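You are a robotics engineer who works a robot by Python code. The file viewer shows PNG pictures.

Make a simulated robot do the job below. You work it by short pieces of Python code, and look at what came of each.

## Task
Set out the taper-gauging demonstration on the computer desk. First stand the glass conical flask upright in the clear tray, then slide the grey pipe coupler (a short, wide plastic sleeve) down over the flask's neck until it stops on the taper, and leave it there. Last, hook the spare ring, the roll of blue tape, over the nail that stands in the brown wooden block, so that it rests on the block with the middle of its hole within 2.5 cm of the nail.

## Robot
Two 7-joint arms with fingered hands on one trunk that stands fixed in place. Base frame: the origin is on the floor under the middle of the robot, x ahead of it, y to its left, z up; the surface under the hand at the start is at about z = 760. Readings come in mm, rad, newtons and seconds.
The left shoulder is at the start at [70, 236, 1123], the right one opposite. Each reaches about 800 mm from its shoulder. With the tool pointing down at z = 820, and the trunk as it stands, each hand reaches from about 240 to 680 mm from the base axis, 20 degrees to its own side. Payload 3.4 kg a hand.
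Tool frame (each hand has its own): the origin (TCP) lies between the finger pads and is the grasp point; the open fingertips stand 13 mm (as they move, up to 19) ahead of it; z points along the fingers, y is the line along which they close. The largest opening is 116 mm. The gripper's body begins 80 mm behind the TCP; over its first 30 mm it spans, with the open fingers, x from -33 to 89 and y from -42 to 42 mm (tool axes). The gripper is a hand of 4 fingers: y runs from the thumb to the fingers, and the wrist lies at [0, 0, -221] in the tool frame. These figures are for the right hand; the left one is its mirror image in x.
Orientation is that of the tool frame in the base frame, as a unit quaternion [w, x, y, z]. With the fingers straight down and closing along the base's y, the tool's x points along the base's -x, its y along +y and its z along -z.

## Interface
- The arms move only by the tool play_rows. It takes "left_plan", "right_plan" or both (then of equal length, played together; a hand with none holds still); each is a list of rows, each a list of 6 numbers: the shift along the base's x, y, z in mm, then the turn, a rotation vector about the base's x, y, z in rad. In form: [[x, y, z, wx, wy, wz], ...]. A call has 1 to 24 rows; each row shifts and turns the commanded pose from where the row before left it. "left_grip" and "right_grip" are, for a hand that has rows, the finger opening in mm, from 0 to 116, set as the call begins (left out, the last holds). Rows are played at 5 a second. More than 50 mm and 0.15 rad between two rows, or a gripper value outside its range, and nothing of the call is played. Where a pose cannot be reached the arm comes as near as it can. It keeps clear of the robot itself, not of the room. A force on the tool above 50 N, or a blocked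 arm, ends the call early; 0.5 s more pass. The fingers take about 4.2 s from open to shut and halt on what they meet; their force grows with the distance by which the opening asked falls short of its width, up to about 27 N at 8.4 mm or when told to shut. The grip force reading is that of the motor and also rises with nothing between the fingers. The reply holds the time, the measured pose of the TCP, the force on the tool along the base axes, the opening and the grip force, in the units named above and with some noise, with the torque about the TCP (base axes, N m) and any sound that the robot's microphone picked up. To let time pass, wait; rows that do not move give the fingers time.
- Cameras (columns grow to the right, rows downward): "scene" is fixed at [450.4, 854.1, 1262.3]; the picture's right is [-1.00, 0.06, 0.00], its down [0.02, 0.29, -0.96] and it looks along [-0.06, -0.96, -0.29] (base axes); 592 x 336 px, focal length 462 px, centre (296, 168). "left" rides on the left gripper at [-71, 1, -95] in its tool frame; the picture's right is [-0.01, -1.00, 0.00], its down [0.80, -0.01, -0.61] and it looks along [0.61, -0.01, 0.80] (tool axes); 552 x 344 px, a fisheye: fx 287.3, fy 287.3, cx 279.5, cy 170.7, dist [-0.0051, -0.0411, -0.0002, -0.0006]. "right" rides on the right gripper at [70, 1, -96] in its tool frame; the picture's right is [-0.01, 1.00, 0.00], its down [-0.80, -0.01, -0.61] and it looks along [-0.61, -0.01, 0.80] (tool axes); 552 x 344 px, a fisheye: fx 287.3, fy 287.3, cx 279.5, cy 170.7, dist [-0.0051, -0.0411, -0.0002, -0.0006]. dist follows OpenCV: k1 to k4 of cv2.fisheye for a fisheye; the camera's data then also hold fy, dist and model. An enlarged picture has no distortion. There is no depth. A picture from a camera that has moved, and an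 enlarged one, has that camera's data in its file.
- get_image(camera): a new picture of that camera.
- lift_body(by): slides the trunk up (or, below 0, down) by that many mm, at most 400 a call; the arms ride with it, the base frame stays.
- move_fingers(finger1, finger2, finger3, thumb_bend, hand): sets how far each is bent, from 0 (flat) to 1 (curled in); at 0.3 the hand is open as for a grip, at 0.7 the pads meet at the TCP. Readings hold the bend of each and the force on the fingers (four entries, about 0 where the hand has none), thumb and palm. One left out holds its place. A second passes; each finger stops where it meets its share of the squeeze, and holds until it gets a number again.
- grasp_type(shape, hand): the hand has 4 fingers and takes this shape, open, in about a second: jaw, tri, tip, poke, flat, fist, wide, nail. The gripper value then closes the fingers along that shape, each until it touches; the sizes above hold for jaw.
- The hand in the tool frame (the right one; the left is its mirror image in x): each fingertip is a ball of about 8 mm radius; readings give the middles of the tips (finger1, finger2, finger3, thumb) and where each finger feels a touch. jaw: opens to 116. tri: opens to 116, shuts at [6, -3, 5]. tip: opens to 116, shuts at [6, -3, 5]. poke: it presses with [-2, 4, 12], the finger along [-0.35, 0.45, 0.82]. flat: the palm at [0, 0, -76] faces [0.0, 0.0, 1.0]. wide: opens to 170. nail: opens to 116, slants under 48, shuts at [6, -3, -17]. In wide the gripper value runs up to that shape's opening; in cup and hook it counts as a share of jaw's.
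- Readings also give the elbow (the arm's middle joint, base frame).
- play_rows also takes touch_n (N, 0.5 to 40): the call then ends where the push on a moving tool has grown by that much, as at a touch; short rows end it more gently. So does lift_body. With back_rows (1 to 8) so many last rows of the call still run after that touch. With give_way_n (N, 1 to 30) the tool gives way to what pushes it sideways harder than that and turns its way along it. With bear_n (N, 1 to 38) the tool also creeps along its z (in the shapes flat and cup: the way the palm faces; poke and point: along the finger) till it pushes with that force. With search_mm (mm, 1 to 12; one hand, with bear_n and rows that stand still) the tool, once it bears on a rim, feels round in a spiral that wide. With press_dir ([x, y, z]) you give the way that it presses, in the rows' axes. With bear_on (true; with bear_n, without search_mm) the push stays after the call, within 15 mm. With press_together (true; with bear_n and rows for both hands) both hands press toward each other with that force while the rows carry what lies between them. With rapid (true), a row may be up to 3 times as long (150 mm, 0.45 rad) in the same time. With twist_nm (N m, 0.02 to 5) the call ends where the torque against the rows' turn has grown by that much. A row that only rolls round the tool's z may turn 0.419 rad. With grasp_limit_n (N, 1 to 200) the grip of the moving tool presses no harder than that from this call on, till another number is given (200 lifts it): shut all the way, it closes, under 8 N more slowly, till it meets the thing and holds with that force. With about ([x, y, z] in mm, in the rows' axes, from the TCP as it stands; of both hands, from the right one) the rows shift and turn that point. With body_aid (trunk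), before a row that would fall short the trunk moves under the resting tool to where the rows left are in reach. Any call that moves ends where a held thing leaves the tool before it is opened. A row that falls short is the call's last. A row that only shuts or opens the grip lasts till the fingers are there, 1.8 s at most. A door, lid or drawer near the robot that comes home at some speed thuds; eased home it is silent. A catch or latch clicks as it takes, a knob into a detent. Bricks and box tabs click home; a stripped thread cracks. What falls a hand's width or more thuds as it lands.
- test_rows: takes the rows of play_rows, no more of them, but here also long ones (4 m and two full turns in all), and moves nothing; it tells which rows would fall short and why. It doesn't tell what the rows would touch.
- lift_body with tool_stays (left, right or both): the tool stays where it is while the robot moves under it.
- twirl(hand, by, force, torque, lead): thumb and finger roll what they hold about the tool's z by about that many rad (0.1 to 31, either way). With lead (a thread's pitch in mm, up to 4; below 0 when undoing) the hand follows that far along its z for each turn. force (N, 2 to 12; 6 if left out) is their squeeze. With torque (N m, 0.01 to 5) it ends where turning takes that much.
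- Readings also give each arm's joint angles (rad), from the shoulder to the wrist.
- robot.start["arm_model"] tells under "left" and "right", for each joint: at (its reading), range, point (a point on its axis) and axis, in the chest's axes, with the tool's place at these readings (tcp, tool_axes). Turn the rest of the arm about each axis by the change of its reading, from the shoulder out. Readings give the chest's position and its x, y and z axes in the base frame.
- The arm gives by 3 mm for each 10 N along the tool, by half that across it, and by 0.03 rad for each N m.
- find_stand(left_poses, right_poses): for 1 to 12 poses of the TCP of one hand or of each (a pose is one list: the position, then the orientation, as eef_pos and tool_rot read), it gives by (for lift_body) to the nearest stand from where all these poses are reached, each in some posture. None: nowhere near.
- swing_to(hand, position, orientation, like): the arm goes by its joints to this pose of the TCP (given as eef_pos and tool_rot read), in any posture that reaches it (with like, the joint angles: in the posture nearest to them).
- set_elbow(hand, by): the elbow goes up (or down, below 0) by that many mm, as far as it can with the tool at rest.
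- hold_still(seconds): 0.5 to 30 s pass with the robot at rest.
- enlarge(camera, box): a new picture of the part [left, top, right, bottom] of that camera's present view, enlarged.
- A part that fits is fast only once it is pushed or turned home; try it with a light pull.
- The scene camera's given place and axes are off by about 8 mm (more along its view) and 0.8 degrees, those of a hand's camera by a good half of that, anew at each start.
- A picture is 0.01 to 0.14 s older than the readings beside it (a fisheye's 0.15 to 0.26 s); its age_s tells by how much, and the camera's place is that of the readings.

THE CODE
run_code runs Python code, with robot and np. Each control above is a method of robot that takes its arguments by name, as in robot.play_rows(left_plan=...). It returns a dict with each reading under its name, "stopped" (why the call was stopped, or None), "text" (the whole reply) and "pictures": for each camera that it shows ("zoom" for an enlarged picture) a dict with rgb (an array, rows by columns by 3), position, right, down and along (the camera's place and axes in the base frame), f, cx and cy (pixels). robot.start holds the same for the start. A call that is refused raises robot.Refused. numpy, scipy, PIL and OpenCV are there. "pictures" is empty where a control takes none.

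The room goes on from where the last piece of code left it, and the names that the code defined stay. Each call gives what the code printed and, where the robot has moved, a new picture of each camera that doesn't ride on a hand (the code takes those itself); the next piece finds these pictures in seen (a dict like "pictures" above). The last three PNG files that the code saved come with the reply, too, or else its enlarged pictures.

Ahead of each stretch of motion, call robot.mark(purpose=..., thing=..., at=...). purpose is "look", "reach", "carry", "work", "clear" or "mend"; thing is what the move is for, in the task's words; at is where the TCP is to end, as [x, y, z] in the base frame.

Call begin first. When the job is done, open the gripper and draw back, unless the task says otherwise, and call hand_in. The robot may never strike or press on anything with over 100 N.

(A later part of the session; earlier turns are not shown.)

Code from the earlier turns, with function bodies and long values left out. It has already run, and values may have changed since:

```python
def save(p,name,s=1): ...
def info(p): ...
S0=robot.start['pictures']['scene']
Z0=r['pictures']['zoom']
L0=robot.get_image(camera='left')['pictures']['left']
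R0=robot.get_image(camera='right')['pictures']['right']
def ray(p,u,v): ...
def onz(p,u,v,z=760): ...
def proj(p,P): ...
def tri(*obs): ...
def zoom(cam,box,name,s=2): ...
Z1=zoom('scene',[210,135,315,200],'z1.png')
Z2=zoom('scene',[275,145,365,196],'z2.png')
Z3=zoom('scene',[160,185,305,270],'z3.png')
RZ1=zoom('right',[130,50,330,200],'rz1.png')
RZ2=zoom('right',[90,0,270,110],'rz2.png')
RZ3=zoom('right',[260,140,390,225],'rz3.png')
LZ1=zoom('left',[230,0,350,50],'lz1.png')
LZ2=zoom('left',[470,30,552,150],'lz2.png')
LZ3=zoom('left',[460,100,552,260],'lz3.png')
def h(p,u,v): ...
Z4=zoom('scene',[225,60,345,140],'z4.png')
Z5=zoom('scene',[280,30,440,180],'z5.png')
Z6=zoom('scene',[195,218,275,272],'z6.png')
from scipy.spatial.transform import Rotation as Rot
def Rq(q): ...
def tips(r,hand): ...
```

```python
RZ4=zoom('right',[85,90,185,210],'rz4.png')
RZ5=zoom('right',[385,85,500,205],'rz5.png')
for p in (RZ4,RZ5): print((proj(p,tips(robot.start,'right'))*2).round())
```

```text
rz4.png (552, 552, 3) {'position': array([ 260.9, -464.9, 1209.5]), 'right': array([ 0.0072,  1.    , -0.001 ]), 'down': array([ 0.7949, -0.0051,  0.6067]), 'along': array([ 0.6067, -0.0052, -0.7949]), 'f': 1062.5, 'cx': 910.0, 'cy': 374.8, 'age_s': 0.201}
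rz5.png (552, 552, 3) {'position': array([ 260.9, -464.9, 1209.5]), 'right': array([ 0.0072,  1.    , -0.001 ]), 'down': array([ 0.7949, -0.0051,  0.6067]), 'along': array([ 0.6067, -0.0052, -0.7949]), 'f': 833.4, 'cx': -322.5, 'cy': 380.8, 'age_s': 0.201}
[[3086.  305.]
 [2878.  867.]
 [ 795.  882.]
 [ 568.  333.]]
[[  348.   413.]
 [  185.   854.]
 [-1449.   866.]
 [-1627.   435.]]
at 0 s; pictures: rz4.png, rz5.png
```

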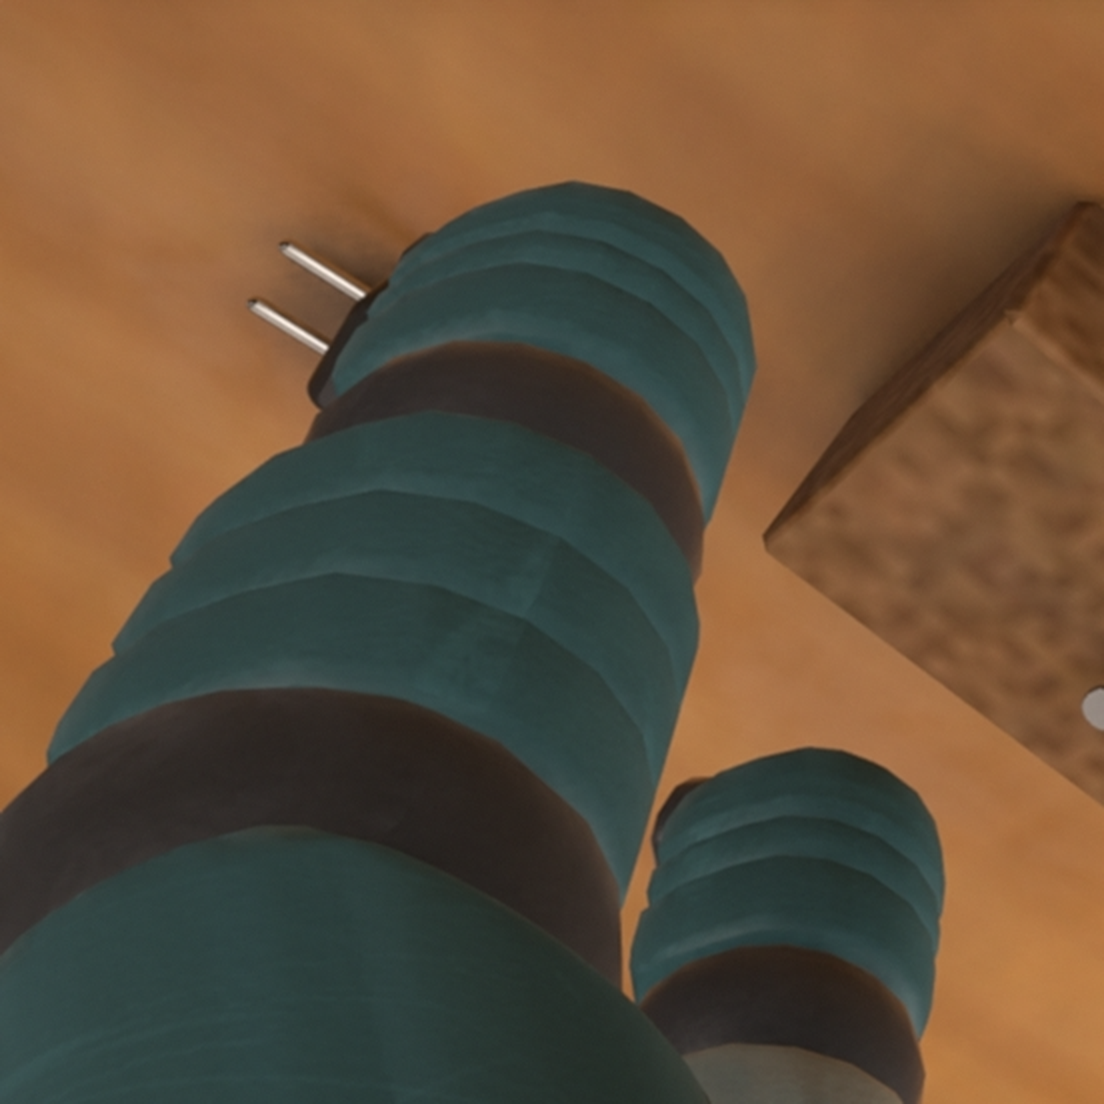

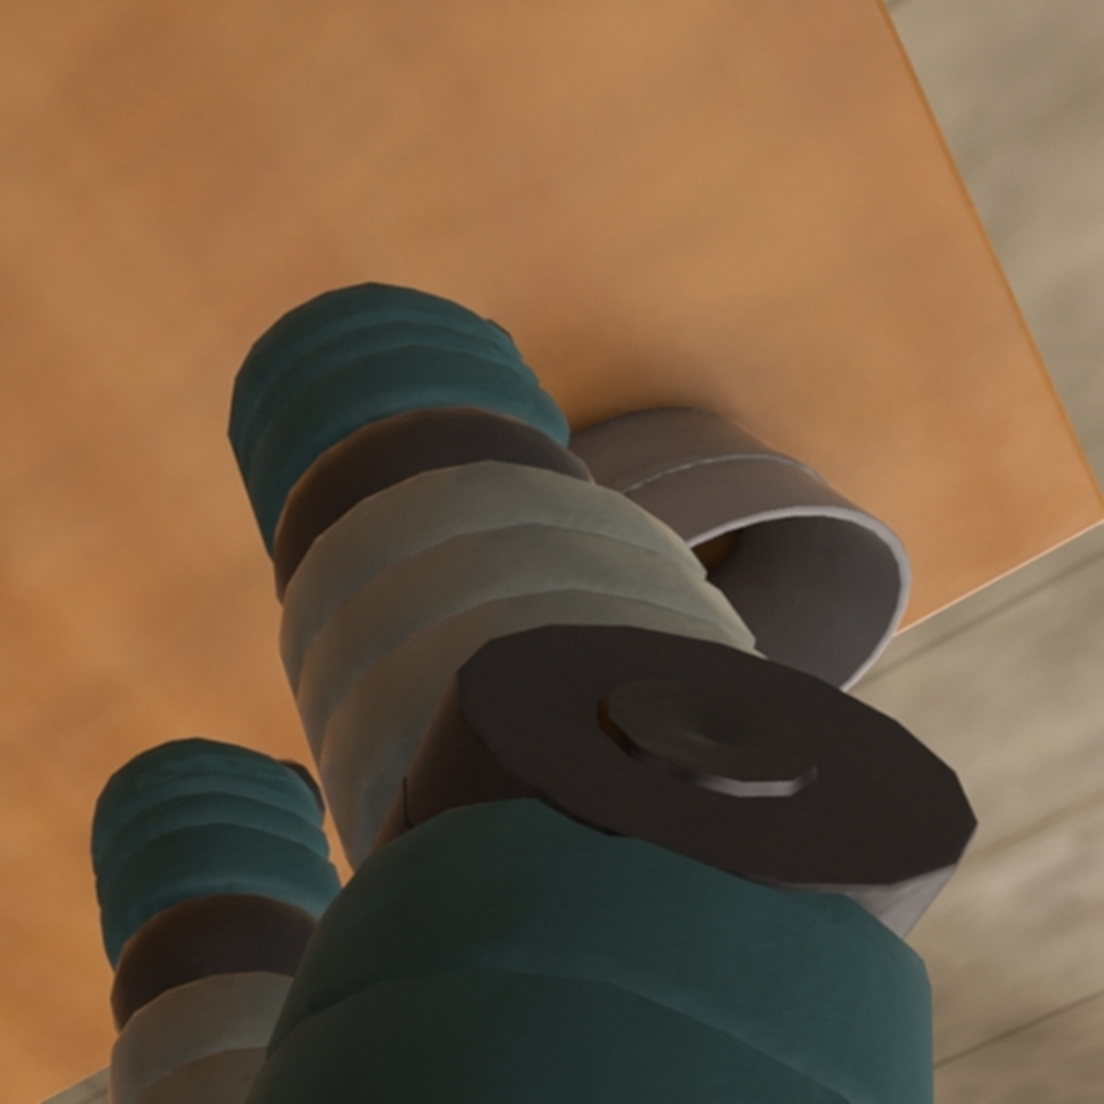

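```python
from scipy.optimize import least_squares
def corr(p,c):
    q=dict(p);A=np.array([p['right'],p['down'],p['along']],float).T
    U,_,Vt=np.linalg.svd(A);A=U@Vt
    q['position']=np.array(p['position'])+A@c[:3];B=A@Rot.from_rotvec(np.array(c[3:])/1000).as_matrix()
    q['right'],q['down'],q['along']=B.T;return q
for p in (S0,Z0,Z1,Z2,Z3,Z4,Z5,Z6): p['cam']='cs'
for p in (L0,LZ1,LZ2,LZ3): p['cam']='cl'
for p in (R0,RZ1,RZ2,RZ3,RZ4,RZ5): p['cam']='cr'
V={'cs':np.zeros(6),'cl':np.zeros(6),'cr':np.zeros(6),'zt':[760.],
 'fl':[432,-502.],'fh':[142.],'frb':[41.],'frl':[18.],'nail':[525,-615.],'bh':[56.],'nh':[24.],
 'b1':[552,-541.],'b2':[604,-607.],'b3':[498,-687.],'b4':[445,-620.],
 't1':[360,-538.],'t2':[300,-722.],'t3':[237,-499.],'t4':[180,-680.],'th':[40.],
 'tp':[627,-380.],'tph':[24.],'tpr':[55.],'tpi':[40.],
 'cp':[530,-80.],'cph':[60.],'cpr':[42.],'cpi':[39.],'pc1':[100,-700,770.]}
OB=[]
def pt(p,u,v,fn,s=2): OB.append(('pt',p,np.array([u,v])/2,fn,s/2))
def circ(p,pts,fn,s=2): OB.append(('circ',p,np.array(pts)/2,fn,s/2))
def sph(p,pts,C,s=0.6): OB.append(('sph',p,np.array(pts)/2,C,s))
def P3(k,*hs): return lambda V: np.r_[V[k],V['zt'][0]+sum(V[x][0] for x in hs)]
def C3(k,r,*hs,dz=0): return lambda V: (np.r_[V[k],V['zt'][0]+dz+sum(V[x][0] for x in hs)],V[r][0])
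TL=tips(robot.start,'left');TR=tips(robot.start,'right')
for uv,P in [((270,566),TL[0]),((436,563),TL[1]),((868,191),TR[0]),((753,192),TR[1]),((827,144),TR[3])]: pt(Z4,*uv,lambda V,P=P:P,3)
sph(RZ4,[(575,181),(680,218),(745,300),(480,203)],TR[3]);sph(RZ4,[(815,747),(905,780),(940,835),(740,765)],TR[2])
sph(RZ5,[(372,282),(280,318),(235,380),(450,300)],TR[0]);sph(RZ5,[(195,738),(115,773),(95,810),(255,750)],TR[1])
sph(L0,[(238,177),(264,200),(215,183)],TL[0],1);sph(L0,[(275,319),(300,340),(250,326)],TL[1],1);sph(L0,[(820,325),(792,348),(845,335)],TL[2],1);sph(L0,[(858,182),(831,202),(885,190)],TL[3],1)
# flask
for o in [(Z1,692,122),(RZ1,706,630),(LZ3,934,136)]: pt(*o,P3('fl','fh'),3)
circ(Z1,[(627,123),(757,121)],C3('fl','frl','fh'));circ(RZ1,[(632,630),(781,630),(703,566),(710,696)],C3('fl','frl','fh'))
circ(Z1,[(563,582),(839,574),(700,626),(620,616),(790,612)],C3('fl','frb',dz=2));circ(RZ1,[(735,301),(863,425),(617,410),(660,325),(820,335)],C3('fl','frb',dz=2))
for o in [(Z1,395,217),(RZ1,394,791),(LZ2,1048,766)]: pt(*o,P3('nail','bh','nh'))
for o in [(Z1,398,288),(RZ1,411,749),(LZ2,977,765)]: pt(*o,P3('nail','bh'))
for o in [(Z1,300,368),(RZ1,638,806),(LZ2,884,697)]: pt(*o,P3('b1','bh'),4)
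for o in [(Z1,305,541),(RZ1,655,718),(LZ2,751,707)]: pt(*o,P3('b1'),4)
for o in [(Z1,144,303),(RZ1,479,917)]: pt(*o,P3('b2','bh'),4)
pt(Z1,151,474,P3('b2'),4)
for o in [(Z1,488,222),(RZ1,174,684)]: pt(*o,P3('b3','bh'),4)
for o in [(RZ1,331,540),(LZ2,838,919)]: pt(*o,P3('b4','bh'),4)
for o in [(RZ1,376,466),(LZ2,733,898)]: pt(*o,P3('b4'),4)
for o in [(Z2,270,408),(RZ2,919,680),(LZ3,476,229)]: pt(*o,P3('t1','th'),3)
for o in [(Z2,458,172),(RZ2,243,470),(LZ3,846,384)]: pt(*o,P3('t2','th'),3)
for o in [(Z2,812,448),(RZ2,1011,178)]: pt(*o,P3('t3','th'),3)
for o in [(Z2,938,208),(LZ3,512,609)]: pt(*o,P3('t4','th'),4)
circ(RZ3,[(299,600),(759,565),(545,404),(510,750),(350,485),(700,450),(690,685),(350,695)],C3('tp','tpr','tph'),4)
circ(RZ3,[(360,595),(698,570),(540,455),(520,709)],C3('tp','tpi','tph'))
circ(RZ3,[(535,342)],C3('tp','tpr'))
circ(Z3,[(206,133),(525,108),(380,63),(350,178)],C3('tp','tpr','tph'));circ(Z3,[(249,128),(483,110),(375,77),(355,162)],C3('tp','tpi','tph'));circ(Z3,[(350,245)],C3('tp','tpr'))
circ(LZ2,[(695,329),(739,385),(516,550),(560,605)],C3('tp','tpi','tph'),3)
circ(Z6,[(336,215),(835,178),(600,86),(560,303)],C3('cp','cpr','cph'));circ(Z6,[(353,212),(819,180),(600,94),(565,294)],C3('cp','cpi','cph'));circ(Z6,[(570,612),(400,573),(780,562)],C3('cp','cpr'))
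circ(LZ1,[(212,150),(550,562),(905,130),(300,430),(790,440)],C3('cp','cpr','cph'),3);circ(LZ1,[(232,150),(550,538),(886,130)],C3('cp','cpi','cph'),3);circ(LZ1,[(265,140),(540,482),(822,130)],C3('cp','cpi'),3)
circ(RZ5,[(911,580),(810,506),(690,541),(850,688)],C3('cp','cpr','cph'),3)
for o in [(Z5,654,623),(LZ3,313,702)]: pt(*o,lambda V:np.array(V['pc1']),4)
PRI=[lambda V:(V['zt'][0]-760)/5]
ang=np.linspace(0,2*np.pi,361);CS=np.c_[np.cos(ang),np.sin(ang),0*ang]
def resid(V,each=False):
    out=[]
    for k,p,uv,fn,s in OB:
        q=corr(p,V[p['cam']])
        if 'pose' in p: q=corr(q,V[p['pose']])
        if k=='pt': out.append((proj(q,fn(V))[0]-uv)/s)
        elif k=='circ':
            C,r=fn(V);e=proj(q,C+r*CS);rr=[]
            for x in uv:
                i=np.argmin(((.5*(e[1:]+e[:-1])-x)**2).sum(1));t=e[i+1]-e[i];t/=np.linalg.norm(t);d=x-e[i];rr.append((t[0]*d[1]-t[1]*d[0])/s)
            out.append(np.array(rr))
        else:
            out.append(np.array([(np.linalg.norm(np.cross(fn-ray(q,*x)[0],ray(q,*x)[1]))-8)/s for x in uv])/np.sqrt(len(uv)/2))
    if each: return out
    out.append(V['cs']/np.array([6,6,10,10,10,10]));out.append(V['cl']/np.array([3,3,5,6,6,6]));out.append(V['cr']/np.array([3,3,5,6,6,6]))
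    for k in V:
        if k.startswith('pose'): out.append(V[k]/np.array([.3,.3,.3,1.5,1.5,1.5]))
    out+= [np.atleast_1d(f(V)) for f in PRI]
    return np.concatenate(out)
def solve(show=None):
    global V
    ks=list(V);n=[len(V[k]) for k in ks];ix=np.cumsum([0]+n)
    un=lambda x:{k:x[ix[i]:ix[i+1]] for i,k in enumerate(ks)}
    s=least_squares(lambda x:resid(un(x)),np.concatenate([V[k] for k in ks]).astype(float),loss='soft_l1',f_scale=1.5,max_nfev=20)
    V=un(s.x);sd=un(np.sqrt(np.diag(np.linalg.pinv(s.jac.T@s.jac))))
    print('rms',np.sqrt(np.mean(s.fun**2)))
    for k in ks:
        if show is None or k in show: print(k,V[k].round(1),sd[k].round(1))
solve()
for o,r in zip(OB,resid(V,True)):
    if abs(r).max()>2: print(o[0],o[2]*2,r.round(1))
```

```text
rms 0.5066640685598199
cs [ -0.8  -1.1   6.4 -10.9   0.7   1.9] [1.8 1.2 3.9 1.2 1.6 2.1]
cl [ 1.9  9.   8.6 -2.9  8.  -2.8] [0.7 0.6 0.9 2.6 1.7 1.8]
cr [-0.3 -0.1 -0.3 -4.2 -5.6  8.3] [0.5 0.4 0.6 2.2 1.9 1.8]
zt [760.7] [1.3]
fl [ 435.8 -504.4] [0.8 0.7]
fh [142.8] [0.8]
frb [41.5] [0.3]
frl [19.1] [0.2]
nail [ 529.4 -622.5] [1.1 1.2]
bh [58.1] [0.6]
nh [24.1] [0.6]
b1 [ 555.4 -545.2] [1.3 1.3]
b2 [ 609.3 -613.5] [1.6 1.8]
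b3 [ 502.  -697.4] [1.6 2. ]
b4 [ 449.2 -631.2] [1.3 1.5]
t1 [ 362.6 -541.4] [1.  1.2]
t2 [ 299.1 -736.9] [1.1 1.8]
t3 [ 236.9 -500.2] [0.9 1.1]
t4 [ 173.9 -695.7] [1.5 2.6]
th [36.7] [0.8]
tp [ 631.7 -381.2] [1.2 0.8]
tph [24.4] [0.5]
tpr [55.8] [0.3]
tpi [41.1] [0.2]
cp [526.4 -84.6] [0.7 0.7]
cph [59.1] [0.4]
cpr [43.6] [0.2]
cpi [40.8] [0.2]
pc1 [  76.  -688.4  767.6] [4.5 7.2 4.7]
at 0 s; pictures: none, as the robot has not moved
```

```python
def cc(p):
    q=corr(p,V[p['cam']])
    return corr(q,V[p['pose']]) if 'pose' in p else q
q5=cc(Z5)
A=onz(q5,654/2,623/2,768);B=onz(q5,318/2,527/2,768);Cc=onz(q5,786/2,580/2,768);print('tower',A,B,Cc)
o,d=ray(q5,420/2,118/2);n=np.cross(B-A,[0,0,1]);print('top',o+d*((A-o)@n)/(d@n))
def ori(yaw,tilt): # fingers point down, leaning 'tilt' deg toward heading 'yaw'
    return Rot.from_euler('z',yaw,degrees=True)*Rot.from_euler('y',-tilt,degrees=True)*Rot.from_euler('y',180,degrees=True)
print(ori(0,45).as_matrix().round(2))
last=robot.start
def pose(r=None):
    r=r or last;return np.array(r['right_eef_pos'],float),Rq(r['right_tool_rot'])
def longrows(W,start=None):
    p,R=start or pose();rows=[]
    for P,Q in W:
        rows.append(list(np.array(P,float)-p)+list((Q*R.inv()).as_rotvec()));p,R=np.array(P,float),Q
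    return [[float(x) for x in r] for r in rows]
TC=(V['t1']+V['t2']+V['t3']+V['t4'])/4;print(TC)
W=[([436,-504,950],ori(-18,0)),([436,-504,885],ori(-18,0)),([436,-504,950],ori(-18,0)),([268,-618,950],ori(-18,0)),([268,-618,888],ori(-18,0)),([268,-618,950],ori(-18,0)),
([470,-130,880],ori(30,45)),([522,-87,803],ori(30,45)),([500,-130,880],ori(25,45)),([264,-616,975],ori(-30,45)),([264,-616,812],ori(-30,45)),([230,-590,950],ori(-30,40)),
([632,-381,850],ori(-15,13)),([632,-381,781],ori(-15,13)),([632,-381,890],ori(-15,13)),([529,-622,890],ori(-40,13)),([529,-622,839],ori(-40,13))]
print(robot.test_rows(right_plan=longrows(W))['text'])
```

```text
tower [  76.60761741 -684.49249747  768.        ] [ 320.00589285 -995.41606647  768.        ] [ -61.27516216 -794.92390929  768.        ]
top [ 242.61152128 -896.5503938  1142.36595442]
[[-0.71  0.    0.71]
 [ 0.    1.    0.  ]
 [-0.71  0.   -0.71]]
[ 268.12662925 -618.54011135]
right hand would fall short: row 10, 11, 12, 13 (row 10: joint 4 at its end (1 is at the shoulder); short by 424.0 mm and 0.75 rad; another posture of the arm reaches the last pose; with body_aid the robot looks for a place from which the rows are in reach)
right fingertips at the last pose, as now bent (base frame): [[557.0, -559.0, 831.0], [585.0, -583.0, 839.0], [500.0, -684.0, 840.0], [472.0, -660.0, 831.0]]
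at 0 s; pictures: scene
```

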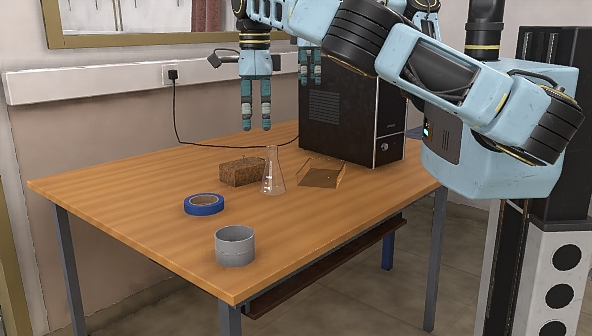

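```python
AM=robot.start['arm_model']['right'];CH=np.array(robot.start['chest position']);CA=np.array(robot.start['chest axes']).T
def fk(q):
    R=np.eye(3);t=np.zeros(3);pts=[]
    for i in range(7):
        a=np.array(AM['axis'][i]);p=np.array(AM['point'][i]);pts.append(R@p+t)
        Ri=Rot.from_rotvec(a/np.linalg.norm(a)*(q[i]-AM['at'][i])).as_matrix()
        t=R@(p-Ri@p)+t;R=R@Ri
    return CH+CA@(R@np.array(AM['tcp'])+t),Rot.from_matrix(CA@R@np.array(AM['tool_axes']).T),CH+np.array(pts)@CA.T
q0=np.array(AM['at']);print(fk(q0)[0],fk(q0)[2][3])
for j4 in [0.035,.3,.6,1,1.5,2,2.3,2.513]:
    q=q0.copy();q[3]=j4;P=fk(q)[2];print(j4,np.linalg.norm(P[5]-P[1]).round())
lo,hi=np.array(AM['range']).T
def ik(P,Q,qs):
    def f(q):
        p,R,_=fk(q);return np.r_[p-P,300*(R*Q.inv()).as_rotvec(),3*(q-qs)]
    s=least_squares(f,np.clip(qs,lo+.021,hi-.021),bounds=(lo+.02,hi-.02));return s.x,np.linalg.norm(s.fun[:6])
def sim(W,q=None,start=None,n=6):
    q=np.array(last['right_joint angles']) if q is None else q;p,R=start or pose()
    for P,Q in W:
        P=np.array(P,float);rv=(Q*R.inv()).as_rotvec();em=0
        for s in np.linspace(0,1,n+1)[1:]:
            q,e=ik(p+(P-p)*s,Rot.from_rotvec(rv*s)*R,q);em=max(em,e)
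        pts=fk(q)[2];print(P.round(),q.round(2),'elb',pts[3].round(),'wr',pts[5].round(),'d',np.linalg.norm(pts[5]-pts[1]).round(),round(em,1));p,R=P,Q
W=[([436,-504,950],ori(-18,0)),([436,-504,885],ori(-18,0)),([436,-504,950],ori(-18,0)),([268,-618,950],ori(-18,0)),([268,-618,888],ori(-18,0)),([268,-618,950],ori(-18,0)),
([450,-380,940],ori(0,20)),([500,-100,880],ori(20,45)),([522,-87,803],ori(20,45)),([530,-130,870],ori(15,45)),([500,-380,940],ori(-10,45)),([264,-616,975],ori(-30,45)),([264,-616,812],ori(-30,45)),([230,-590,950],ori(-30,35)),
([632,-381,850],ori(-15,13)),([632,-381,781],ori(-15,13)),([632,-381,890],ori(-15,13)),([529,-622,890],ori(-40,13)),([529,-622,839],ori(-40,13))]
sim(W)
print(robot.test_rows(right_plan=longrows(W))['text'])
```

```text
[ 327.077   -463.02208 1114.08884] [  25.83825 -452.09398 1287.84254]
0.035 578.0
0.3 579.0
0.6 568.0
1 534.0
1.5 462.0
2 361.0
2.3 289.0
2.513 235.0
[ 436. -504.  950.] [-0.33  2.13 -0.01  1.53 -1.    1.26  1.85] elb [ 144. -468. 1251.] wr [ 436. -504. 1171.] d 456.0 0.0
[ 436. -504.  885.] [-0.49  2.09  0.01  1.55 -1.04  1.1   1.86] elb [ 159. -474. 1230.] wr [ 436. -504. 1106.] d 454.0 0.0
[ 436. -504.  950.] [-0.33  2.13 -0.01  1.53 -1.    1.26  1.85] elb [ 144. -468. 1251.] wr [ 436. -504. 1171.] d 456.0 0.0
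[ 268. -618.  950.] [ 0.39  2.26 -0.92  1.66 -0.93  1.17  1.39] elb [  26. -463. 1273.] wr [ 268. -618. 1171.] d 433.0 0.0
[ 268. -618.  888.] [ 0.35  2.16 -1.    1.67 -0.99  1.03  1.42] elb [  39. -477. 1252.] wr [ 268. -618. 1109.] d 430.0 0.0
[ 268. -618.  950.] [ 0.39  2.26 -0.92  1.66 -0.93  1.17  1.39] elb [  26. -463. 1273.] wr [ 268. -618. 1171.] d 433.0 0.0
[ 450. -380.  940.] [-0.09  2.25 -0.16  2.1  -1.23  0.72  2.05] elb [ 113. -451. 1289.] wr [ 374. -380. 1148.] d 337.0 0.0
[ 500. -100.  880.] [-1.13  2.33  0.87  2.21 -2.37  0.78  2.98] elb [ 263. -419. 1193.] wr [ 368. -167. 1057.] d 313.0 26.0
[522. -87. 803.] [-1.13  2.55  0.71  1.98 -2.28  0.55  2.98] elb [ 294. -375. 1204.] wr [ 413. -165. 1017.] d 366.0 66.2
[ 530. -130.  870.] [-1.13  2.33  0.83  2.11 -2.35  0.74  2.98] elb [ 263. -420. 1192.] wr [ 394. -185. 1049.] d 336.0 59.7
[ 500. -380.  940.] [-0.96  1.51  0.88  2.25 -2.29  1.03  2.58] elb [  86. -511. 1111.] wr [ 346. -353. 1097.] d 301.0 17.1
[ 264. -616.  975.] [-1.08  0.55  1.5   2.23 -1.89  1.19  1.7 ] elb [-121. -404. 1018.] wr [ 128. -538. 1132.] d 307.0 0.0
[ 264. -616.  812.] [-0.98  0.4   1.02  2.08 -2.18  0.81  1.57] elb [-123. -366.  976.] wr [ 128. -538.  969.] d 344.0 0.0
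[ 230. -590.  950.] [-1.13  0.51  1.52  2.28 -1.84  1.34  1.71] elb [-133. -394. 1026.] wr [ 120. -527. 1131.] d 294.0 0.0
[ 632. -381.  850.] [-1.13  2.55  0.47  1.13 -0.9   0.83  2.01] elb [ 292. -379. 1199.] wr [ 568. -369. 1070.] d 518.0 13.8
[ 632. -381.  781.] [-1.13  2.55  0.33  1.28 -0.9   0.6   2.07] elb [ 291. -382. 1197.] wr [ 537. -371. 1018.] d 498.0 45.1
[ 632. -381.  890.] [-1.13  2.55  0.56  1.04 -0.93  0.98  1.98] elb [ 293. -377. 1201.] wr [ 582. -368. 1106.] d 529.0 35.7
[ 529. -622.  890.] [-1.07  2.17  0.42  0.84 -0.93  1.05  1.9 ] elb [ 227. -455. 1179.] wr [ 491. -590. 1106.] d 550.0 0.0
[ 529. -622.  839.] [-1.13  2.35  0.01  0.85 -0.4   0.84  1.73] elb [ 256. -431. 1179.] wr [ 487. -588. 1056.] d 549.0 3.9
right hand would fall short: row 12, 13, 14 (row 12: joint 2 at its end (1 is at the shoulder); short by 13.0 mm and 0.017 rad; another posture of the arm reaches the last pose; with body_aid the robot looks for a place from which the rows are in reach)
right fingertips at the last pose, as now bent (base frame): [[557.0, -559.0, 831.0], [585.0, -583.0, 839.0], [500.0, -684.0, 840.0], [472.0, -660.0, 831.0]]
at 0 s; pictures: scene
```

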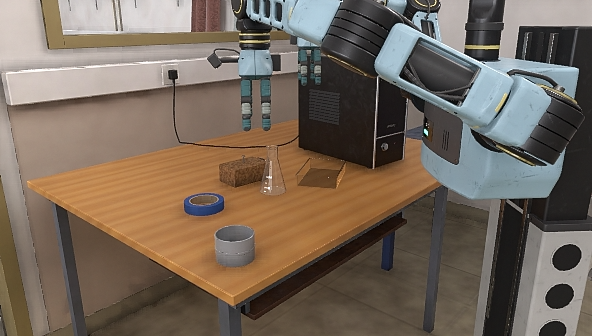

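```python
def swivel(q):
    P=fk(q)[2];s,e,w=P[1],P[3],P[5];a=(w-s)/np.linalg.norm(w-s);dn=np.array([0,0,-1.]);dn-=a*(dn@a);dn/=np.linalg.norm(dn);out=np.cross(dn,a)
    return np.degrees(np.arctan2((e-s)@out,(e-s)@dn))
print('start swivel',swivel(q0))
def iks(P,Q,sw,qs):
    def f(q):
        p,R,_=fk(q);return np.r_[p-P,300*(R*Q.inv()).as_rotvec(),3*(swivel(q)-sw)]
    s=least_squares(f,qs,max_nfev=60);return s.x,np.linalg.norm(s.fun)
for nm,(P,Q) in [('flask',W[1]),('tray',W[4]),('coupler',W[8]),('mid',W[10]),('over',W[11]),('seat',W[12]),('tape',W[15]),('nail',W[18])]:
    print(nm);q=np.array([0.,1.7,0,1.8,-1.3,1.0,1.7])
    for sw in [125,110,95,80,65,50,35,20]:
        q,e=iks(np.array(P,float),Q,sw,q);print('  ',sw,q.round(2),fk(q)[2][3].round(),'margin',np.minimum(q-lo,hi-q).min().round(2),round(e,1))
```

```text
start swivel 113.3358095552326
flask
   125 [-0.49  2.03  0.07  1.55 -1.11  1.15  1.89] [ 154. -480. 1219.] margin 0.53 0.0
   110 [-0.6   1.85  0.35  1.55 -1.33  1.31  1.96] [ 139. -497. 1177.] margin 0.55 0.0
   95 [-1.26  1.7   1.18  1.54 -1.53  1.49  1.98] [ 132. -504. 1131.] margin -0.11 0.0
   80 [-2.46  1.77  2.54  1.54 -1.73  1.66  1.97] [ 132. -502. 1084.] margin -1.3 0.0
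   65 [-2.71  1.95  2.97  1.54 -1.93  1.83  1.93] [ 139. -489. 1039.] margin -1.56 0.0
   50 [-2.74  2.14  3.17  1.54 -2.15  1.98  1.84] [ 153. -468. 1000.] margin -1.59 0.0
   35 [-2.71  2.33  3.33  1.54 -2.41  2.11  1.72] [ 172. -439.  968.] margin -1.56 0.0
   20 [-2.65  2.51  3.46  1.54 -2.7   2.21  1.54] [ 196. -405.  946.] margin -1.49 0.0
tray
   125 [ 0.56  2.1  -1.07  1.67 -1.13  1.13  1.49] [  20. -486. 1228.] margin 0.47 0.0
   110 [ 0.96  2.01 -1.26  1.67 -1.34  1.3   1.55] [-1.000e+00 -4.950e+02  1.183e+03] margin 0.55 0.0
   95 [ 1.45  1.98 -1.54  1.67 -1.53  1.49  1.58] [ -12. -499. 1134.] margin 0.52 0.0
   80 [ 1.95  2.   -1.83  1.67 -1.72  1.67  1.57] [ -10. -497. 1083.] margin 0.34 0.0
   65 [ 2.37  2.08 -2.04  1.67 -1.91  1.85  1.52] [   2. -488. 1035.] margin 0.16 0.0
   50 [ 2.7   2.18 -2.16  1.67 -2.13  2.02  1.44] [  26. -474.  992.] margin -0.01 0.0
   35 [ 2.97  2.3  -2.2   1.67 -2.38  2.16  1.3 ] [  59. -456.  958.] margin -0.15 0.0
   20 [ 3.2   2.42 -2.2   1.67 -2.68  2.27  1.11] [  98. -435.  935.] margin -0.26 0.0
coupler
   125 [-1.3   2.63  0.71  2.01 -2.79  0.75  3.49] [ 314. -354. 1168.] margin -0.49 0.0
   110 [-1.5   2.47  0.95  2.01 -2.75  0.83  3.22] [ 300. -388. 1121.] margin -0.35 0.0
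   95 [-1.78  2.37  1.26  2.01 -2.75  0.91  2.96] [ 278. -408. 1070.] margin -0.63 0.0
   80 [-2.1   2.34  1.62  2.01 -2.76  0.99  2.72] [ 252. -413. 1017.] margin -0.95 0.0
   65 [-2.42  2.39  1.96  2.01 -2.8   1.07  2.49] [ 222. -404.  967.] margin -1.27 0.0
   50 [-2.68  2.51  2.25  2.01 -2.85  1.13  2.27] [ 191. -381.  922.] margin -1.52 0.0
   35 [-2.86  2.67  2.48  2.01 -2.92  1.18  2.05] [ 160. -344.  887.] margin -1.71 0.0
   20 [-3.    2.87  2.65  2.01 -3.    1.22  1.82] [ 133. -298.  862.] margin -1.85 0.0
mid
   125 [-0.12  2.11 -0.19  2.25 -2.3   0.63  3.05] [ 114. -475. 1253.] margin -0.05 0.0
   110 [-0.    1.86 -0.21  2.25 -2.26  0.8   2.83] [  98. -500. 1196.] margin 0.17 0.0
   95 [ 0.65  1.64 -0.77  2.25 -2.28  0.97  2.64] [  88. -511. 1134.] margin 0.26 0.0
   80 [-0.28  1.37  0.26  2.25 -2.33  1.14  2.47] [  84. -506. 1070.] margin 0.26 0.0
   65 [-0.11  1.13  0.19  2.25 -2.4   1.3   2.3 ] [  86. -486. 1008.] margin 0.26 0.0
   50 [-0.02  0.89  0.2   2.25 -2.5   1.44  2.12] [  95. -452.  954.] margin 0.26 0.0
   35 [ 0.06  0.65  0.24  2.25 -2.62  1.57  1.93] [ 110. -407.  911.] margin 0.24 0.0
   20 [ 0.13  0.41  0.29  2.25 -2.76  1.66  1.73] [ 130. -353.  881.] margin 0.1 0.0
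over
   125 [ 0.9   2.64 -1.42  2.23 -1.36  0.29  1.77] [-104. -394. 1267.] margin -0.07 0.0
   110 [ 1.18  2.6  -1.46  2.23 -1.56  0.52  1.84] [-133. -401. 1210.] margin -0.04 0.0
   95 [ 1.46  2.58 -1.52  2.23 -1.68  0.74  1.82] [-146. -405. 1148.] margin -0.02 0.0
   80 [ 1.75  2.58 -1.58  2.23 -1.78  0.96  1.77] [-143. -407. 1084.] margin -0.01 0.0
   65 [ 2.04  2.59 -1.64  2.23 -1.89  1.18  1.71] [-123. -405. 1023.] margin -0.02 0.0
   50 [ 2.32  2.61 -1.69  2.23 -2.    1.39  1.62] [ -90. -400.  969.] margin -0.04 0.0
   35 [ 2.6   2.64 -1.73  2.23 -2.13  1.58  1.52] [ -43. -392.  926.] margin -0.08 0.0
   20 [ 2.87  2.69 -1.76  2.23 -2.28  1.77  1.39] [  13. -382.  896.] margin -0.12 0.0
seat
   125 [ 1.16  2.29 -1.97  2.08 -2.95  0.22  3.06] [ -81. -460. 1176.] margin -0.09 0.0
   110 [ 1.47  2.39 -2.07  2.08 -2.39  0.32  2.32] [-113. -442. 1128.] margin 0.18 0.0
   95 [ 1.73  2.51 -2.12  2.08 -2.21  0.48  1.96] [-131. -418. 1075.] margin 0.06 0.0
   80 [ 1.97  2.63 -2.14  2.08 -2.16  0.66  1.73] [-134. -391. 1021.] margin -0.07 0.0
   65 [ 2.19  2.76 -2.12  2.08 -2.18  0.84  1.55] [-121. -362.  969.] margin -0.19 0.0
   50 [ 2.4   2.87 -2.07  2.08 -2.24  1.01  1.39] [ -93. -333.  923.] margin -0.31 0.0
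   35 [ 2.62  2.98 -2.    2.08 -2.31  1.18  1.24] [ -53. -306.  887.] margin -0.41 0.0
   20 [ 2.84  3.07 -1.91  2.08 -2.41  1.33  1.07] [  -2. -284.  862.] margin -0.5 0.0
tape
   125 [-1.51  2.51  0.89  0.89 -1.2   0.91  2.02] [ 305. -380. 1118.] margin -0.36 0.0
   110 [-1.64  2.45  1.2   0.89 -1.46  1.01  2.06] [ 297. -390. 1096.] margin -0.49 0.0
   95 [-1.79  2.43  1.53  0.89 -1.7   1.12  2.05] [ 290. -394. 1072.] margin -0.64 0.0
   80 [-1.95  2.44  1.87  0.89 -1.92  1.22  2.03] [ 284. -391. 1047.] margin -0.8 0.0
   65 [-2.08  2.5   2.19  0.89 -2.15  1.32  1.98] [ 280. -382. 1023.] margin -0.93 0.0
   50 [-2.19  2.58  2.48  0.89 -2.37  1.4   1.91] [ 279. -368. 1002.] margin -1.04 0.0
   35 [-2.26  2.68  2.75  0.89 -2.6   1.47  1.82] [ 280. -348.  985.] margin -1.1 0.0
   20 [-2.29  2.79  2.99  0.89 -2.83  1.51  1.72] [ 283. -326.  974.] margin -1.14 0.0
nail
   125 [-1.33  2.11  0.75  0.8  -1.12  1.03  1.93] [ 228. -461. 1139.] margin -0.18 0.0
   110 [-1.51  2.05  1.15  0.8  -1.38  1.12  1.97] [ 219. -467. 1120.] margin -0.36 0.0
   95 [-1.74  2.03  1.6   0.8  -1.62  1.21  1.97] [ 214. -469. 1098.] margin -0.59 0.0
   80 [-1.97  2.06  2.04  0.8  -1.86  1.31  1.96] [ 213. -467. 1076.] margin -0.82 0.0
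   65 [-2.14  2.12  2.43  0.8  -2.1   1.4   1.92] [ 215. -460. 1055.] margin -0.99 0.0
   50 [-2.24  2.21  2.75  0.8  -2.33  1.48  1.86] [ 221. -449. 1036.] margin -1.09 0.0
   35 [-2.29  2.32  3.02  0.8  -2.57  1.54  1.78] [ 230. -435. 1021.] margin -1.13 0.0
   20 [-2.29  2.42  3.26  0.8  -2.81  1.58  1.7 ] [ 242. -419. 1011.] margin -1.13 0.0
at 0 s; pictures: none, as the robot has not moved
```

```python
Pp=np.array([435.8,-504.4,955]);Qf=ori(-20,0)
qB,e=iks(Pp,Qf,75,np.array([0.43,1.19,-0.17,1.54,-1.93,1.83,1.93]));print(qB.round(2),e)
for s in np.linspace(0,1,11):
    p,R,pts=fk(q0+(qB-q0)*s);print(p.round(),R.apply([0,0,1]).round(2),pts[3].round(),pts[5].round())
W=[([436,-504,885],Qf),([436,-504,945],Qf),([268,-618,945],ori(-30,0)),([268,-618,888],ori(-30,0)),([268,-618,945],ori(-30,0)),
([450,-380,920],ori(0,20)),([500,-100,880],ori(20,45)),([522,-87,803],ori(20,45)),([530,-130,870],ori(15,45)),([500,-380,940],ori(-10,45)),([264,-616,975],ori(-30,45)),([264,-616,812],ori(-30,45)),([230,-590,950],ori(-30,35)),
([632,-381,850],ori(-15,13)),([632,-381,781],ori(-15,13)),([632,-381,890],ori(-15,13)),([529,-622,890],ori(-40,13)),([529,-622,839],ori(-40,13))]
sim(W,qB,(Pp,Qf))
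```

```text
[ 0.98  1.38 -0.72  1.53 -1.69  1.83  2.01] 2.8084124813143046e-13
[ 327. -463. 1114.] [ 0. -0. -1.] [  26. -452. 1288.] [ 327. -463. 1335.]
[ 329. -482. 1101.] [ 0.02  0.01 -1.  ] [  26. -467. 1267.] [ 325. -486. 1323.]
[ 333. -498. 1086.] [ 0.03  0.03 -1.  ] [  29. -480. 1245.] [ 326. -505. 1307.]
[ 339. -511. 1069.] [ 0.04  0.04 -1.  ] [  35. -490. 1223.] [ 331. -520. 1290.]
[ 347. -520. 1050.] [ 0.04  0.05 -1.  ] [  43. -499. 1202.] [ 338. -532. 1271.]
[ 357. -526. 1032.] [ 0.04  0.06 -1.  ] [  54. -505. 1181.] [ 349. -539. 1252.]
[ 369. -528. 1013.] [ 0.03  0.06 -1.  ] [  68. -509. 1161.] [ 362. -541. 1234.]
[ 384. -527.  996.] [ 0.03  0.05 -1.  ] [  83. -510. 1143.] [ 378. -539. 1217.]
[ 399. -522.  980.] [ 0.02  0.04 -1.  ] [ 101. -510. 1127.] [ 396. -532. 1201.]
[ 417. -515.  966.] [ 0.01  0.03 -1.  ] [ 120. -507. 1113.] [ 415. -520. 1187.]
[ 436. -504.  955.] [ 0.  0. -1.] [ 140. -501. 1102.] [ 436. -504. 1176.]
[ 436. -504.  885.] [ 0.84  1.41 -0.79  1.54 -1.68  1.62  2.01] elb [ 131. -503. 1095.] wr [ 436. -504. 1106.] d 454.0 0.0
[ 436. -504.  945.] [ 0.96  1.39 -0.73  1.53 -1.69  1.8   2.01] elb [ 138. -502. 1101.] wr [ 436. -504. 1166.] d 456.0 0.0
[ 268. -618.  945.] [ 0.96  2.05 -1.11  1.66 -1.31  1.46  1.75] elb [  -8. -491. 1193.] wr [ 268. -618. 1166.] d 432.0 0.0
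[ 268. -618.  888.] [ 0.94  2.02 -1.25  1.67 -1.33  1.29  1.76] elb [  -0. -495. 1186.] wr [ 268. -618. 1109.] d 430.0 0.0
[ 268. -618.  945.] [ 0.96  2.05 -1.11  1.66 -1.31  1.46  1.75] elb [  -8. -491. 1193.] wr [ 268. -618. 1166.] d 432.0 0.0
[ 450. -380.  920.] [ 0.98  1.57 -0.97  2.11 -1.74  1.29  2.13] elb [  99. -510. 1123.] wr [ 374. -380. 1128.] d 337.0 0.0
[ 500. -100.  880.] [ 0.9   0.88 -1.19  2.23 -2.62  1.21  2.54] elb [ 229. -431. 1011.] wr [ 353. -154. 1037.] d 307.0 0.0
[522. -87. 803.] [ 0.81  0.78 -1.27  2.01 -2.79  1.05  2.56] elb [ 231. -408.  981.] wr [ 375. -141.  960.] d 359.0 0.0
[ 530. -130.  870.] [ 0.9   0.9  -1.17  2.13 -2.62  1.16  2.55] elb [ 226. -434. 1013.] wr [ 379. -171. 1027.] d 330.0 0.0
[ 500. -380.  940.] [ 0.91  1.62 -1.02  2.25 -2.28  0.98  2.63] elb [  87. -511. 1129.] wr [ 346. -353. 1097.] d 301.0 0.0
[ 264. -616.  975.] [ 1.7   2.55 -1.56  2.21 -1.77  0.94  1.8 ] elb [-139. -414. 1096.] wr [ 136. -541. 1134.] d 312.0 7.1
[ 264. -616.  812.] [ 1.62  2.45 -2.1   2.08 -2.26  0.41  2.1 ] elb [-125. -430. 1100.] wr [ 128. -538.  969.] d 344.0 5.8
[ 230. -590.  950.] [ 1.78  2.55 -1.57  2.23 -1.76  1.2   1.79] elb [-136. -414. 1080.] wr [ 138. -534. 1138.] d 306.0 16.9
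[ 632. -381.  850.] [ 1.54  0.77 -1.73  1.   -1.61  1.21  2.09] elb [ 285. -407. 1112.] wr [ 584. -368. 1066.] d 534.0 0.1
[ 632. -381.  781.] [ 1.41  0.71 -1.74  0.89 -1.6   1.08  2.06] elb [ 292. -393. 1082.] wr [ 584. -368.  997.] d 545.0 0.0
[ 632. -381.  890.] [ 1.61  0.79 -1.71  1.03 -1.6   1.29  2.09] elb [ 283. -410. 1128.] wr [ 584. -368. 1106.] d 531.0 0.0
[ 529. -622.  890.] [ 1.61  1.14 -1.72  0.84 -1.58  1.29  1.98] elb [ 210. -473. 1125.] wr [ 491. -590. 1106.] d 550.0 0.0
[ 529. -622.  839.] [ 1.49  1.11 -1.73  0.8  -1.52  1.17  1.97] elb [ 216. -469. 1107.] wr [ 491. -590. 1055.] d 554.0 0.0
at 0 s; pictures: none, as the robot has not moved
```

```python
for sw,tl in [(62,6),(55,10)]:
    Pp=np.array([435.8,-504.4,942]);Qf=ori(-30,tl)
    qB,e=iks(Pp,Qf,sw,np.array([0.43,1.19,-0.17,1.54,-1.93,1.83,1.93]));print(qB.round(2),e)
    W[:5]=[([436,-504,885],Qf),([436,-504,942],Qf),([268,-618,942],ori(-55,tl)),([268,-618,888],ori(-55,tl)),([268,-618,942],ori(-50,tl+5))]
    sim(W,qB,(Pp,Qf))
    for s in np.linspace(0,1,11):
        p,R,pts=fk(q0+(qB-q0)*s);print(p.round(),R.apply([0,0,1]).round(2),pts[3].round(),pts[5].round())
```

```text
[ 0.4   1.24 -0.03  1.66 -1.93  1.89  2.17] 2.681063976237309e-13
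[ 436. -504.  885.] [ 0.22  1.2   0.01  1.67 -1.98  1.75  2.17] elb [ 120. -492. 1034.] wr [ 416. -492. 1105.] d 431.0 0.0
[ 436. -504.  942.] [ 0.41  1.23 -0.03  1.66 -1.93  1.89  2.17] elb [ 132. -494. 1050.] wr [ 416. -492. 1162.] d 432.0 0.0
[ 268. -618.  942.] [-0.66  1.04  1.2   1.78 -2.    1.99  2.17] elb [   7. -486. 1025.] wr [ 255. -599. 1162.] d 409.0 0.1
[ 268. -618.  888.] [-0.69  0.96  1.09  1.79 -2.05  1.85  2.16] elb [  -6. -475. 1010.] wr [ 255. -599. 1108.] d 407.0 0.0
[ 268. -618.  942.] [-0.68  0.98  1.23  1.87 -2.04  1.93  2.08] elb [  -5. -478. 1015.] wr [ 241. -586. 1159.] d 390.0 0.0
[ 450. -380.  920.] [-0.68  1.57  0.7   2.11 -1.74  1.29  2.13] elb [  99. -510. 1123.] wr [ 374. -380. 1128.] d 337.0 0.0
[ 500. -100.  880.] [-1.13  2.33  0.87  2.21 -2.37  0.78  2.98] elb [ 263. -419. 1193.] wr [ 368. -167. 1057.] d 313.0 26.0
[522. -87. 803.] [-1.13  2.55  0.71  1.98 -2.28  0.55  2.98] elb [ 294. -375. 1204.] wr [ 413. -165. 1017.] d 366.0 66.2
[ 530. -130.  870.] [-1.13  2.33  0.83  2.11 -2.35  0.74  2.98] elb [ 263. -420. 1192.] wr [ 394. -185. 1049.] d 336.0 59.7
[ 500. -380.  940.] [-0.96  1.51  0.88  2.25 -2.29  1.03  2.58] elb [  86. -511. 1111.] wr [ 346. -353. 1097.] d 301.0 17.1
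[ 264. -616.  975.] [-1.08  0.55  1.5   2.23 -1.89  1.19  1.7 ] elb [-121. -404. 1018.] wr [ 128. -538. 1132.] d 307.0 0.0
[ 264. -616.  812.] [-0.98  0.4   1.02  2.08 -2.18  0.81  1.57] elb [-123. -366.  976.] wr [ 128. -538.  969.] d 344.0 0.0
[ 230. -590.  950.] [-1.13  0.51  1.52  2.28 -1.84  1.34  1.71] elb [-133. -394. 1026.] wr [ 120. -527. 1131.] d 294.0 0.0
[ 632. -381.  850.] [-1.13  2.55  0.47  1.13 -0.9   0.83  2.01] elb [ 292. -379. 1199.] wr [ 568. -369. 1070.] d 518.0 13.8
[ 632. -381.  781.] [-1.13  2.55  0.33  1.28 -0.9   0.6   2.07] elb [ 291. -382. 1197.] wr [ 537. -371. 1018.] d 498.0 45.1
[ 632. -381.  890.] [-1.13  2.55  0.56  1.04 -0.93  0.98  1.98] elb [ 293. -377. 1201.] wr [ 582. -368. 1106.] d 529.0 35.7
[ 529. -622.  890.] [-1.07  2.17  0.42  0.84 -0.93  1.05  1.9 ] elb [ 227. -455. 1179.] wr [ 491. -590. 1106.] d 550.0 0.0
[ 529. -622.  839.] [-1.13  2.35  0.01  0.85 -0.4   0.84  1.73] elb [ 256. -431. 1179.] wr [ 487. -588. 1056.] d 549.0 3.9
[ 327. -463. 1114.] [ 0. -0. -1.] [  26. -452. 1288.] [ 327. -463. 1335.]
[ 337. -474. 1100.] [ 0.01 -0.01 -1.  ] [  36. -468. 1268.] [ 336. -471. 1321.]
[ 348. -483. 1085.] [ 0.02 -0.03 -1.  ] [  46. -481. 1246.] [ 344. -478. 1306.]
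[ 360. -492. 1070.] [ 0.03 -0.04 -1.  ] [  56. -492. 1223.] [ 353. -484. 1291.]
[ 372. -499. 1053.] [ 0.04 -0.04 -1.  ] [  67. -501. 1199.] [ 362. -489. 1274.]
[ 383. -504. 1037.] [ 0.05 -0.05 -1.  ] [  78. -506. 1175.] [ 371. -493. 1257.]
[ 395. -508. 1019.] [ 0.07 -0.05 -1.  ] [  89. -509. 1150.] [ 380. -496. 1239.]
[ 406. -510. 1001.] [ 0.08 -0.06 -1.  ] [ 100. -510. 1125.] [ 389. -497. 1221.]
[ 417. -510.  982.] [ 0.09 -0.06 -0.99] [ 111. -507. 1100.] [ 398. -497. 1202.]
[ 427. -508.  962.] [ 0.09 -0.06 -0.99] [ 122. -502. 1075.] [ 407. -496. 1182.]
[ 436. -504.  942.] [ 0.09 -0.05 -0.99] [ 132. -494. 1051.] [ 416. -493. 1162.]
[ 0.29  1.14  0.15  1.74 -2.06  1.92  2.15] 2.4662418308400846e-13
[ 436. -504.  885.] [ 0.14  1.08  0.18  1.74 -2.13  1.8   2.14] elb [ 115. -480. 1002.] wr [ 403. -485. 1103.] d 416.0 0.0
[ 436. -504.  942.] [ 0.3   1.14  0.15  1.74 -2.06  1.92  2.15] elb [ 130. -486. 1025.] wr [ 403. -485. 1160.] d 417.0 0.0
[ 268. -618.  942.] [-0.6   0.98  1.18  1.85 -2.08  1.99  2.15] elb [   5. -478. 1008.] wr [ 246. -587. 1160.] d 394.0 0.0
[ 268. -618.  888.] [-0.63  0.89  1.09  1.86 -2.14  1.85  2.14] elb [  -9. -465.  992.] wr [ 246. -587. 1106.] d 392.0 0.0
[ 268. -618.  942.] [-0.63  0.91  1.22  1.93 -2.11  1.93  2.06] elb [  -8. -469.  998.] wr [ 231. -574. 1156.] d 376.0 0.0
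[ 450. -380.  920.] [-0.58  1.57  0.6   2.11 -1.74  1.29  2.13] elb [  99. -510. 1123.] wr [ 374. -380. 1128.] d 337.0 0.0
[ 500. -100.  880.] [-1.13  2.33  0.87  2.21 -2.37  0.78  2.98] elb [ 263. -419. 1193.] wr [ 368. -167. 1057.] d 313.0 26.0
[522. -87. 803.] [-1.13  2.55  0.71  1.98 -2.28  0.55  2.98] elb [ 294. -375. 1204.] wr [ 413. -165. 1017.] d 366.0 66.2
[ 530. -130.  870.] [-1.13  2.33  0.83  2.11 -2.35  0.74  2.98] elb [ 263. -420. 1192.] wr [ 394. -185. 1049.] d 336.0 59.7
[ 500. -380.  940.] [-0.96  1.51  0.88  2.25 -2.29  1.03  2.58] elb [  86. -511. 1111.] wr [ 346. -353. 1097.] d 301.0 17.1
[ 264. -616.  975.] [-1.08  0.55  1.5   2.23 -1.89  1.19  1.7 ] elb [-121. -404. 1018.] wr [ 128. -538. 1132.] d 307.0 0.0
[ 264. -616.  812.] [-0.98  0.4   1.02  2.08 -2.18  0.81  1.57] elb [-123. -366.  976.] wr [ 128. -538.  969.] d 344.0 0.0
[ 230. -590.  950.] [-1.13  0.51  1.52  2.28 -1.84  1.34  1.71] elb [-133. -394. 1026.] wr [ 120. -527. 1131.] d 294.0 0.0
[ 632. -381.  850.] [-1.13  2.55  0.47  1.13 -0.9   0.83  2.01] elb [ 292. -379. 1199.] wr [ 568. -369. 1070.] d 518.0 13.8
[ 632. -381.  781.] [-1.13  2.55  0.33  1.28 -0.9   0.6   2.07] elb [ 291. -382. 1197.] wr [ 537. -371. 1018.] d 498.0 45.1
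[ 632. -381.  890.] [-1.13  2.55  0.56  1.04 -0.93  0.98  1.98] elb [ 293. -377. 1201.] wr [ 582. -368. 1106.] d 529.0 35.7
[ 529. -622.  890.] [-1.07  2.17  0.42  0.84 -0.93  1.05  1.9 ] elb [ 227. -455. 1179.] wr [ 491. -590. 1106.] d 550.0 0.0
[ 529. -622.  839.] [-1.13  2.35  0.01  0.85 -0.4   0.84  1.73] elb [ 256. -431. 1179.] wr [ 487. -588. 1056.] d 549.0 3.9
[ 327. -463. 1114.] [ 0. -0. -1.] [  26. -452. 1288.] [ 327. -463. 1335.]
[ 339. -471. 1099.] [ 0.01 -0.02 -1.  ] [  38. -469. 1266.] [ 338. -466. 1320.]
[ 352. -479. 1083.] [ 0.02 -0.04 -1.  ] [  50. -483. 1243.] [ 348. -469. 1304.]
[ 366. -485. 1068.] [ 0.03 -0.06 -1.  ] [  62. -494. 1218.] [ 358. -472. 1288.]
[ 379. -491. 1052.] [ 0.06 -0.07 -1.  ] [  74. -503. 1192.] [ 366. -475. 1272.]
[ 392. -495. 1035.] [ 0.08 -0.08 -0.99] [  85. -508. 1164.] [ 374. -477. 1255.]
[ 404. -499. 1019.] [ 0.1  -0.09 -0.99] [  96. -510. 1136.] [ 381. -479. 1238.]
[ 414. -502. 1001.] [ 0.12 -0.09 -0.99] [ 105. -509. 1108.] [ 388. -482. 1220.]
[ 424. -504.  983.] [ 0.14 -0.09 -0.99] [ 114. -504. 1080.] [ 393. -483. 1201.]
[ 431. -505.  963.] [ 0.15 -0.09 -0.98] [ 122. -497. 1052.] [ 398. -485. 1181.]
[ 436. -504.  942.] [ 0.15 -0.09 -0.98] [ 129. -486. 1025.] [ 402. -485. 1160.]
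at 0 s; pictures: none, as the robot has not moved
```

```python
def quat(R):
    x=R.as_quat();return [float(x[3]),float(x[0]),float(x[1]),float(x[2])]
def st(r):
    global last;last=r
    print('stopped',r['stopped'],'t',r['t'])
    for k in r:
        if k.startswith('right') or 'sound' in k or k=='chest position': print(' ',k,r[k])
Pp=np.array([435.8,-504.4,938]);Qf=ori(-25,0)
qB,e=iks(Pp,Qf,69,np.array([0.43,1.19,-0.17,1.54,-1.93,1.83,1.93]));print(qB.round(2),e)
robot.mark(purpose='reach',thing='glass conical flask',at=[436,-504,888])
r=robot.swing_to(hand='right',position=Pp.tolist(),orientation=quat(Qf),like=qB.tolist());st(r);print(r['text'])
R1=robot.get_image(camera='right')['pictures']['right'];R1['cam']='cr';save(R1,'r1.png',2)
RZ6=zoom('right',[200,10,360,170],'rz6.png');RZ6['cam']='cr'
Z7=zoom('scene',[220,110,330,200],'z7.png');Z7['cam']='cs'
```

```text
[ 0.68  1.3  -0.39  1.54 -1.8   1.87  2.08] 2.701656270546884e-13
stopped None t 2.1
  right_eef_pos [437.1, -505.3, 936.4]
  right_tool_rot [0.002, 0.215, 0.977, 0.001]
  right_wrist_force [-0.5, -1.2, 0.7]
  right_ft_torque [-0.01, -0.01, 0.03]
  right_gripper_width 115.7
  right_grasp_force 0.0
  right_shape jaw
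  right_bend [0.3, 0.3, 0.3, 0.3]
  right_finger forces [0.0, 0.0, 0.0, 0.1, 0.1, 0.0]
  right_fingertips [[18.9, 65.9, 5.6], [-19.2, 66.0, 5.1], [-19.7, -65.8, 5.2], [18.7, -66.0, 4.9]]
  right_joint angles [0.682, 1.323, -0.398, 1.548, -1.777, 1.855, 2.08]
  right_elbow [141.8, -495.4, 1080.0]
  chest position [2.6, -2.7, 1122.8]
t: 2.1
left_eef_pos: [469.3, -68.9, 1080.0]
left_tool_rot: [0.0, 0.0, 1.0, 0.002]
left_wrist_force: [-0.2, -0.8, 1.0]
left_ft_torque: [0.03, -0.02, -0.01]
left_gripper_width: 115.8
left_grasp_force: 0.0
left_shape: jaw
left_bend: [0.3, 0.3, 0.3, 0.3]
left_finger forces: [0.0, 0.1, 0.0, 0.1, 0.1, 0.0]
left_fingertips: [[-18.3, 65.6, 5.0], [18.1, 65.2, 5.4], [19.2, -65.8, 5.0], [-18.8, -65.8, 4.7]]
left_joint angles: [2.039, -0.063, -1.637, 1.033, -1.119, 1.726, -0.452]
left_elbow: [313.7, 192.6, 1244.4]
right_eef_pos: [437.1, -505.3, 936.4]
right_tool_rot: [0.002, 0.215, 0.977, 0.001]
right_wrist_force: [-0.5, -1.2, 0.7]
right_ft_torque: [-0.01, -0.01, 0.03]
right_gripper_width: 115.7
right_grasp_force: 0.0
right_shape: jaw
right_bend: [0.3, 0.3, 0.3, 0.3]
right_finger forces: [0.0, 0.0, 0.0, 0.1, 0.1, 0.0]
right_fingertips: [[18.9, 65.9, 5.6], [-19.2, 66.0, 5.1], [-19.7, -65.8, 5.2], [18.7, -66.0, 4.9]]
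right_joint angles: [0.682, 1.323, -0.398, 1.548, -1.777, 1.855, 2.08]
right_elbow: [141.8, -495.4, 1080.0]
trunk travel left (down, up): [-630.0, 310.0]
chest position: [2.6, -2.7, 1122.8]
chest axes: [[1.0, 0.0001, -0.0025], [-0.0001, 1.0, 0.0021], [0.0025, -0.0021, 1.0]]
rz6.png (552, 552, 3) {'position': array([ 373., -477., 1034.]), 'right': array([0.428 , 0.9037, 0.0047]), 'down': array([ 0.7164, -0.3425,  0.6078]), 'along': array([ 0.5509, -0.2568, -0.794 ]), 'f': 848.0, 'cx': 274.0, 'cy': 553.8, 'age_s': 0.202}
z7.png (336, 592, 3) {'position': array([ 450.4,  854.1, 1262.3]), 'right': array([-0.998 ,  0.0636,  0.    ]), 'down': array([ 0.0184,  0.2893, -0.957 ]), 'along': array([-0.0609, -0.9551, -0.2899]), 'f': 1723.2, 'cx': 374.4, 'cy': 216.5, 'age_s': 0.128}
at 2 s; pictures: scene, r1.png, rz6.png, z7.png
```

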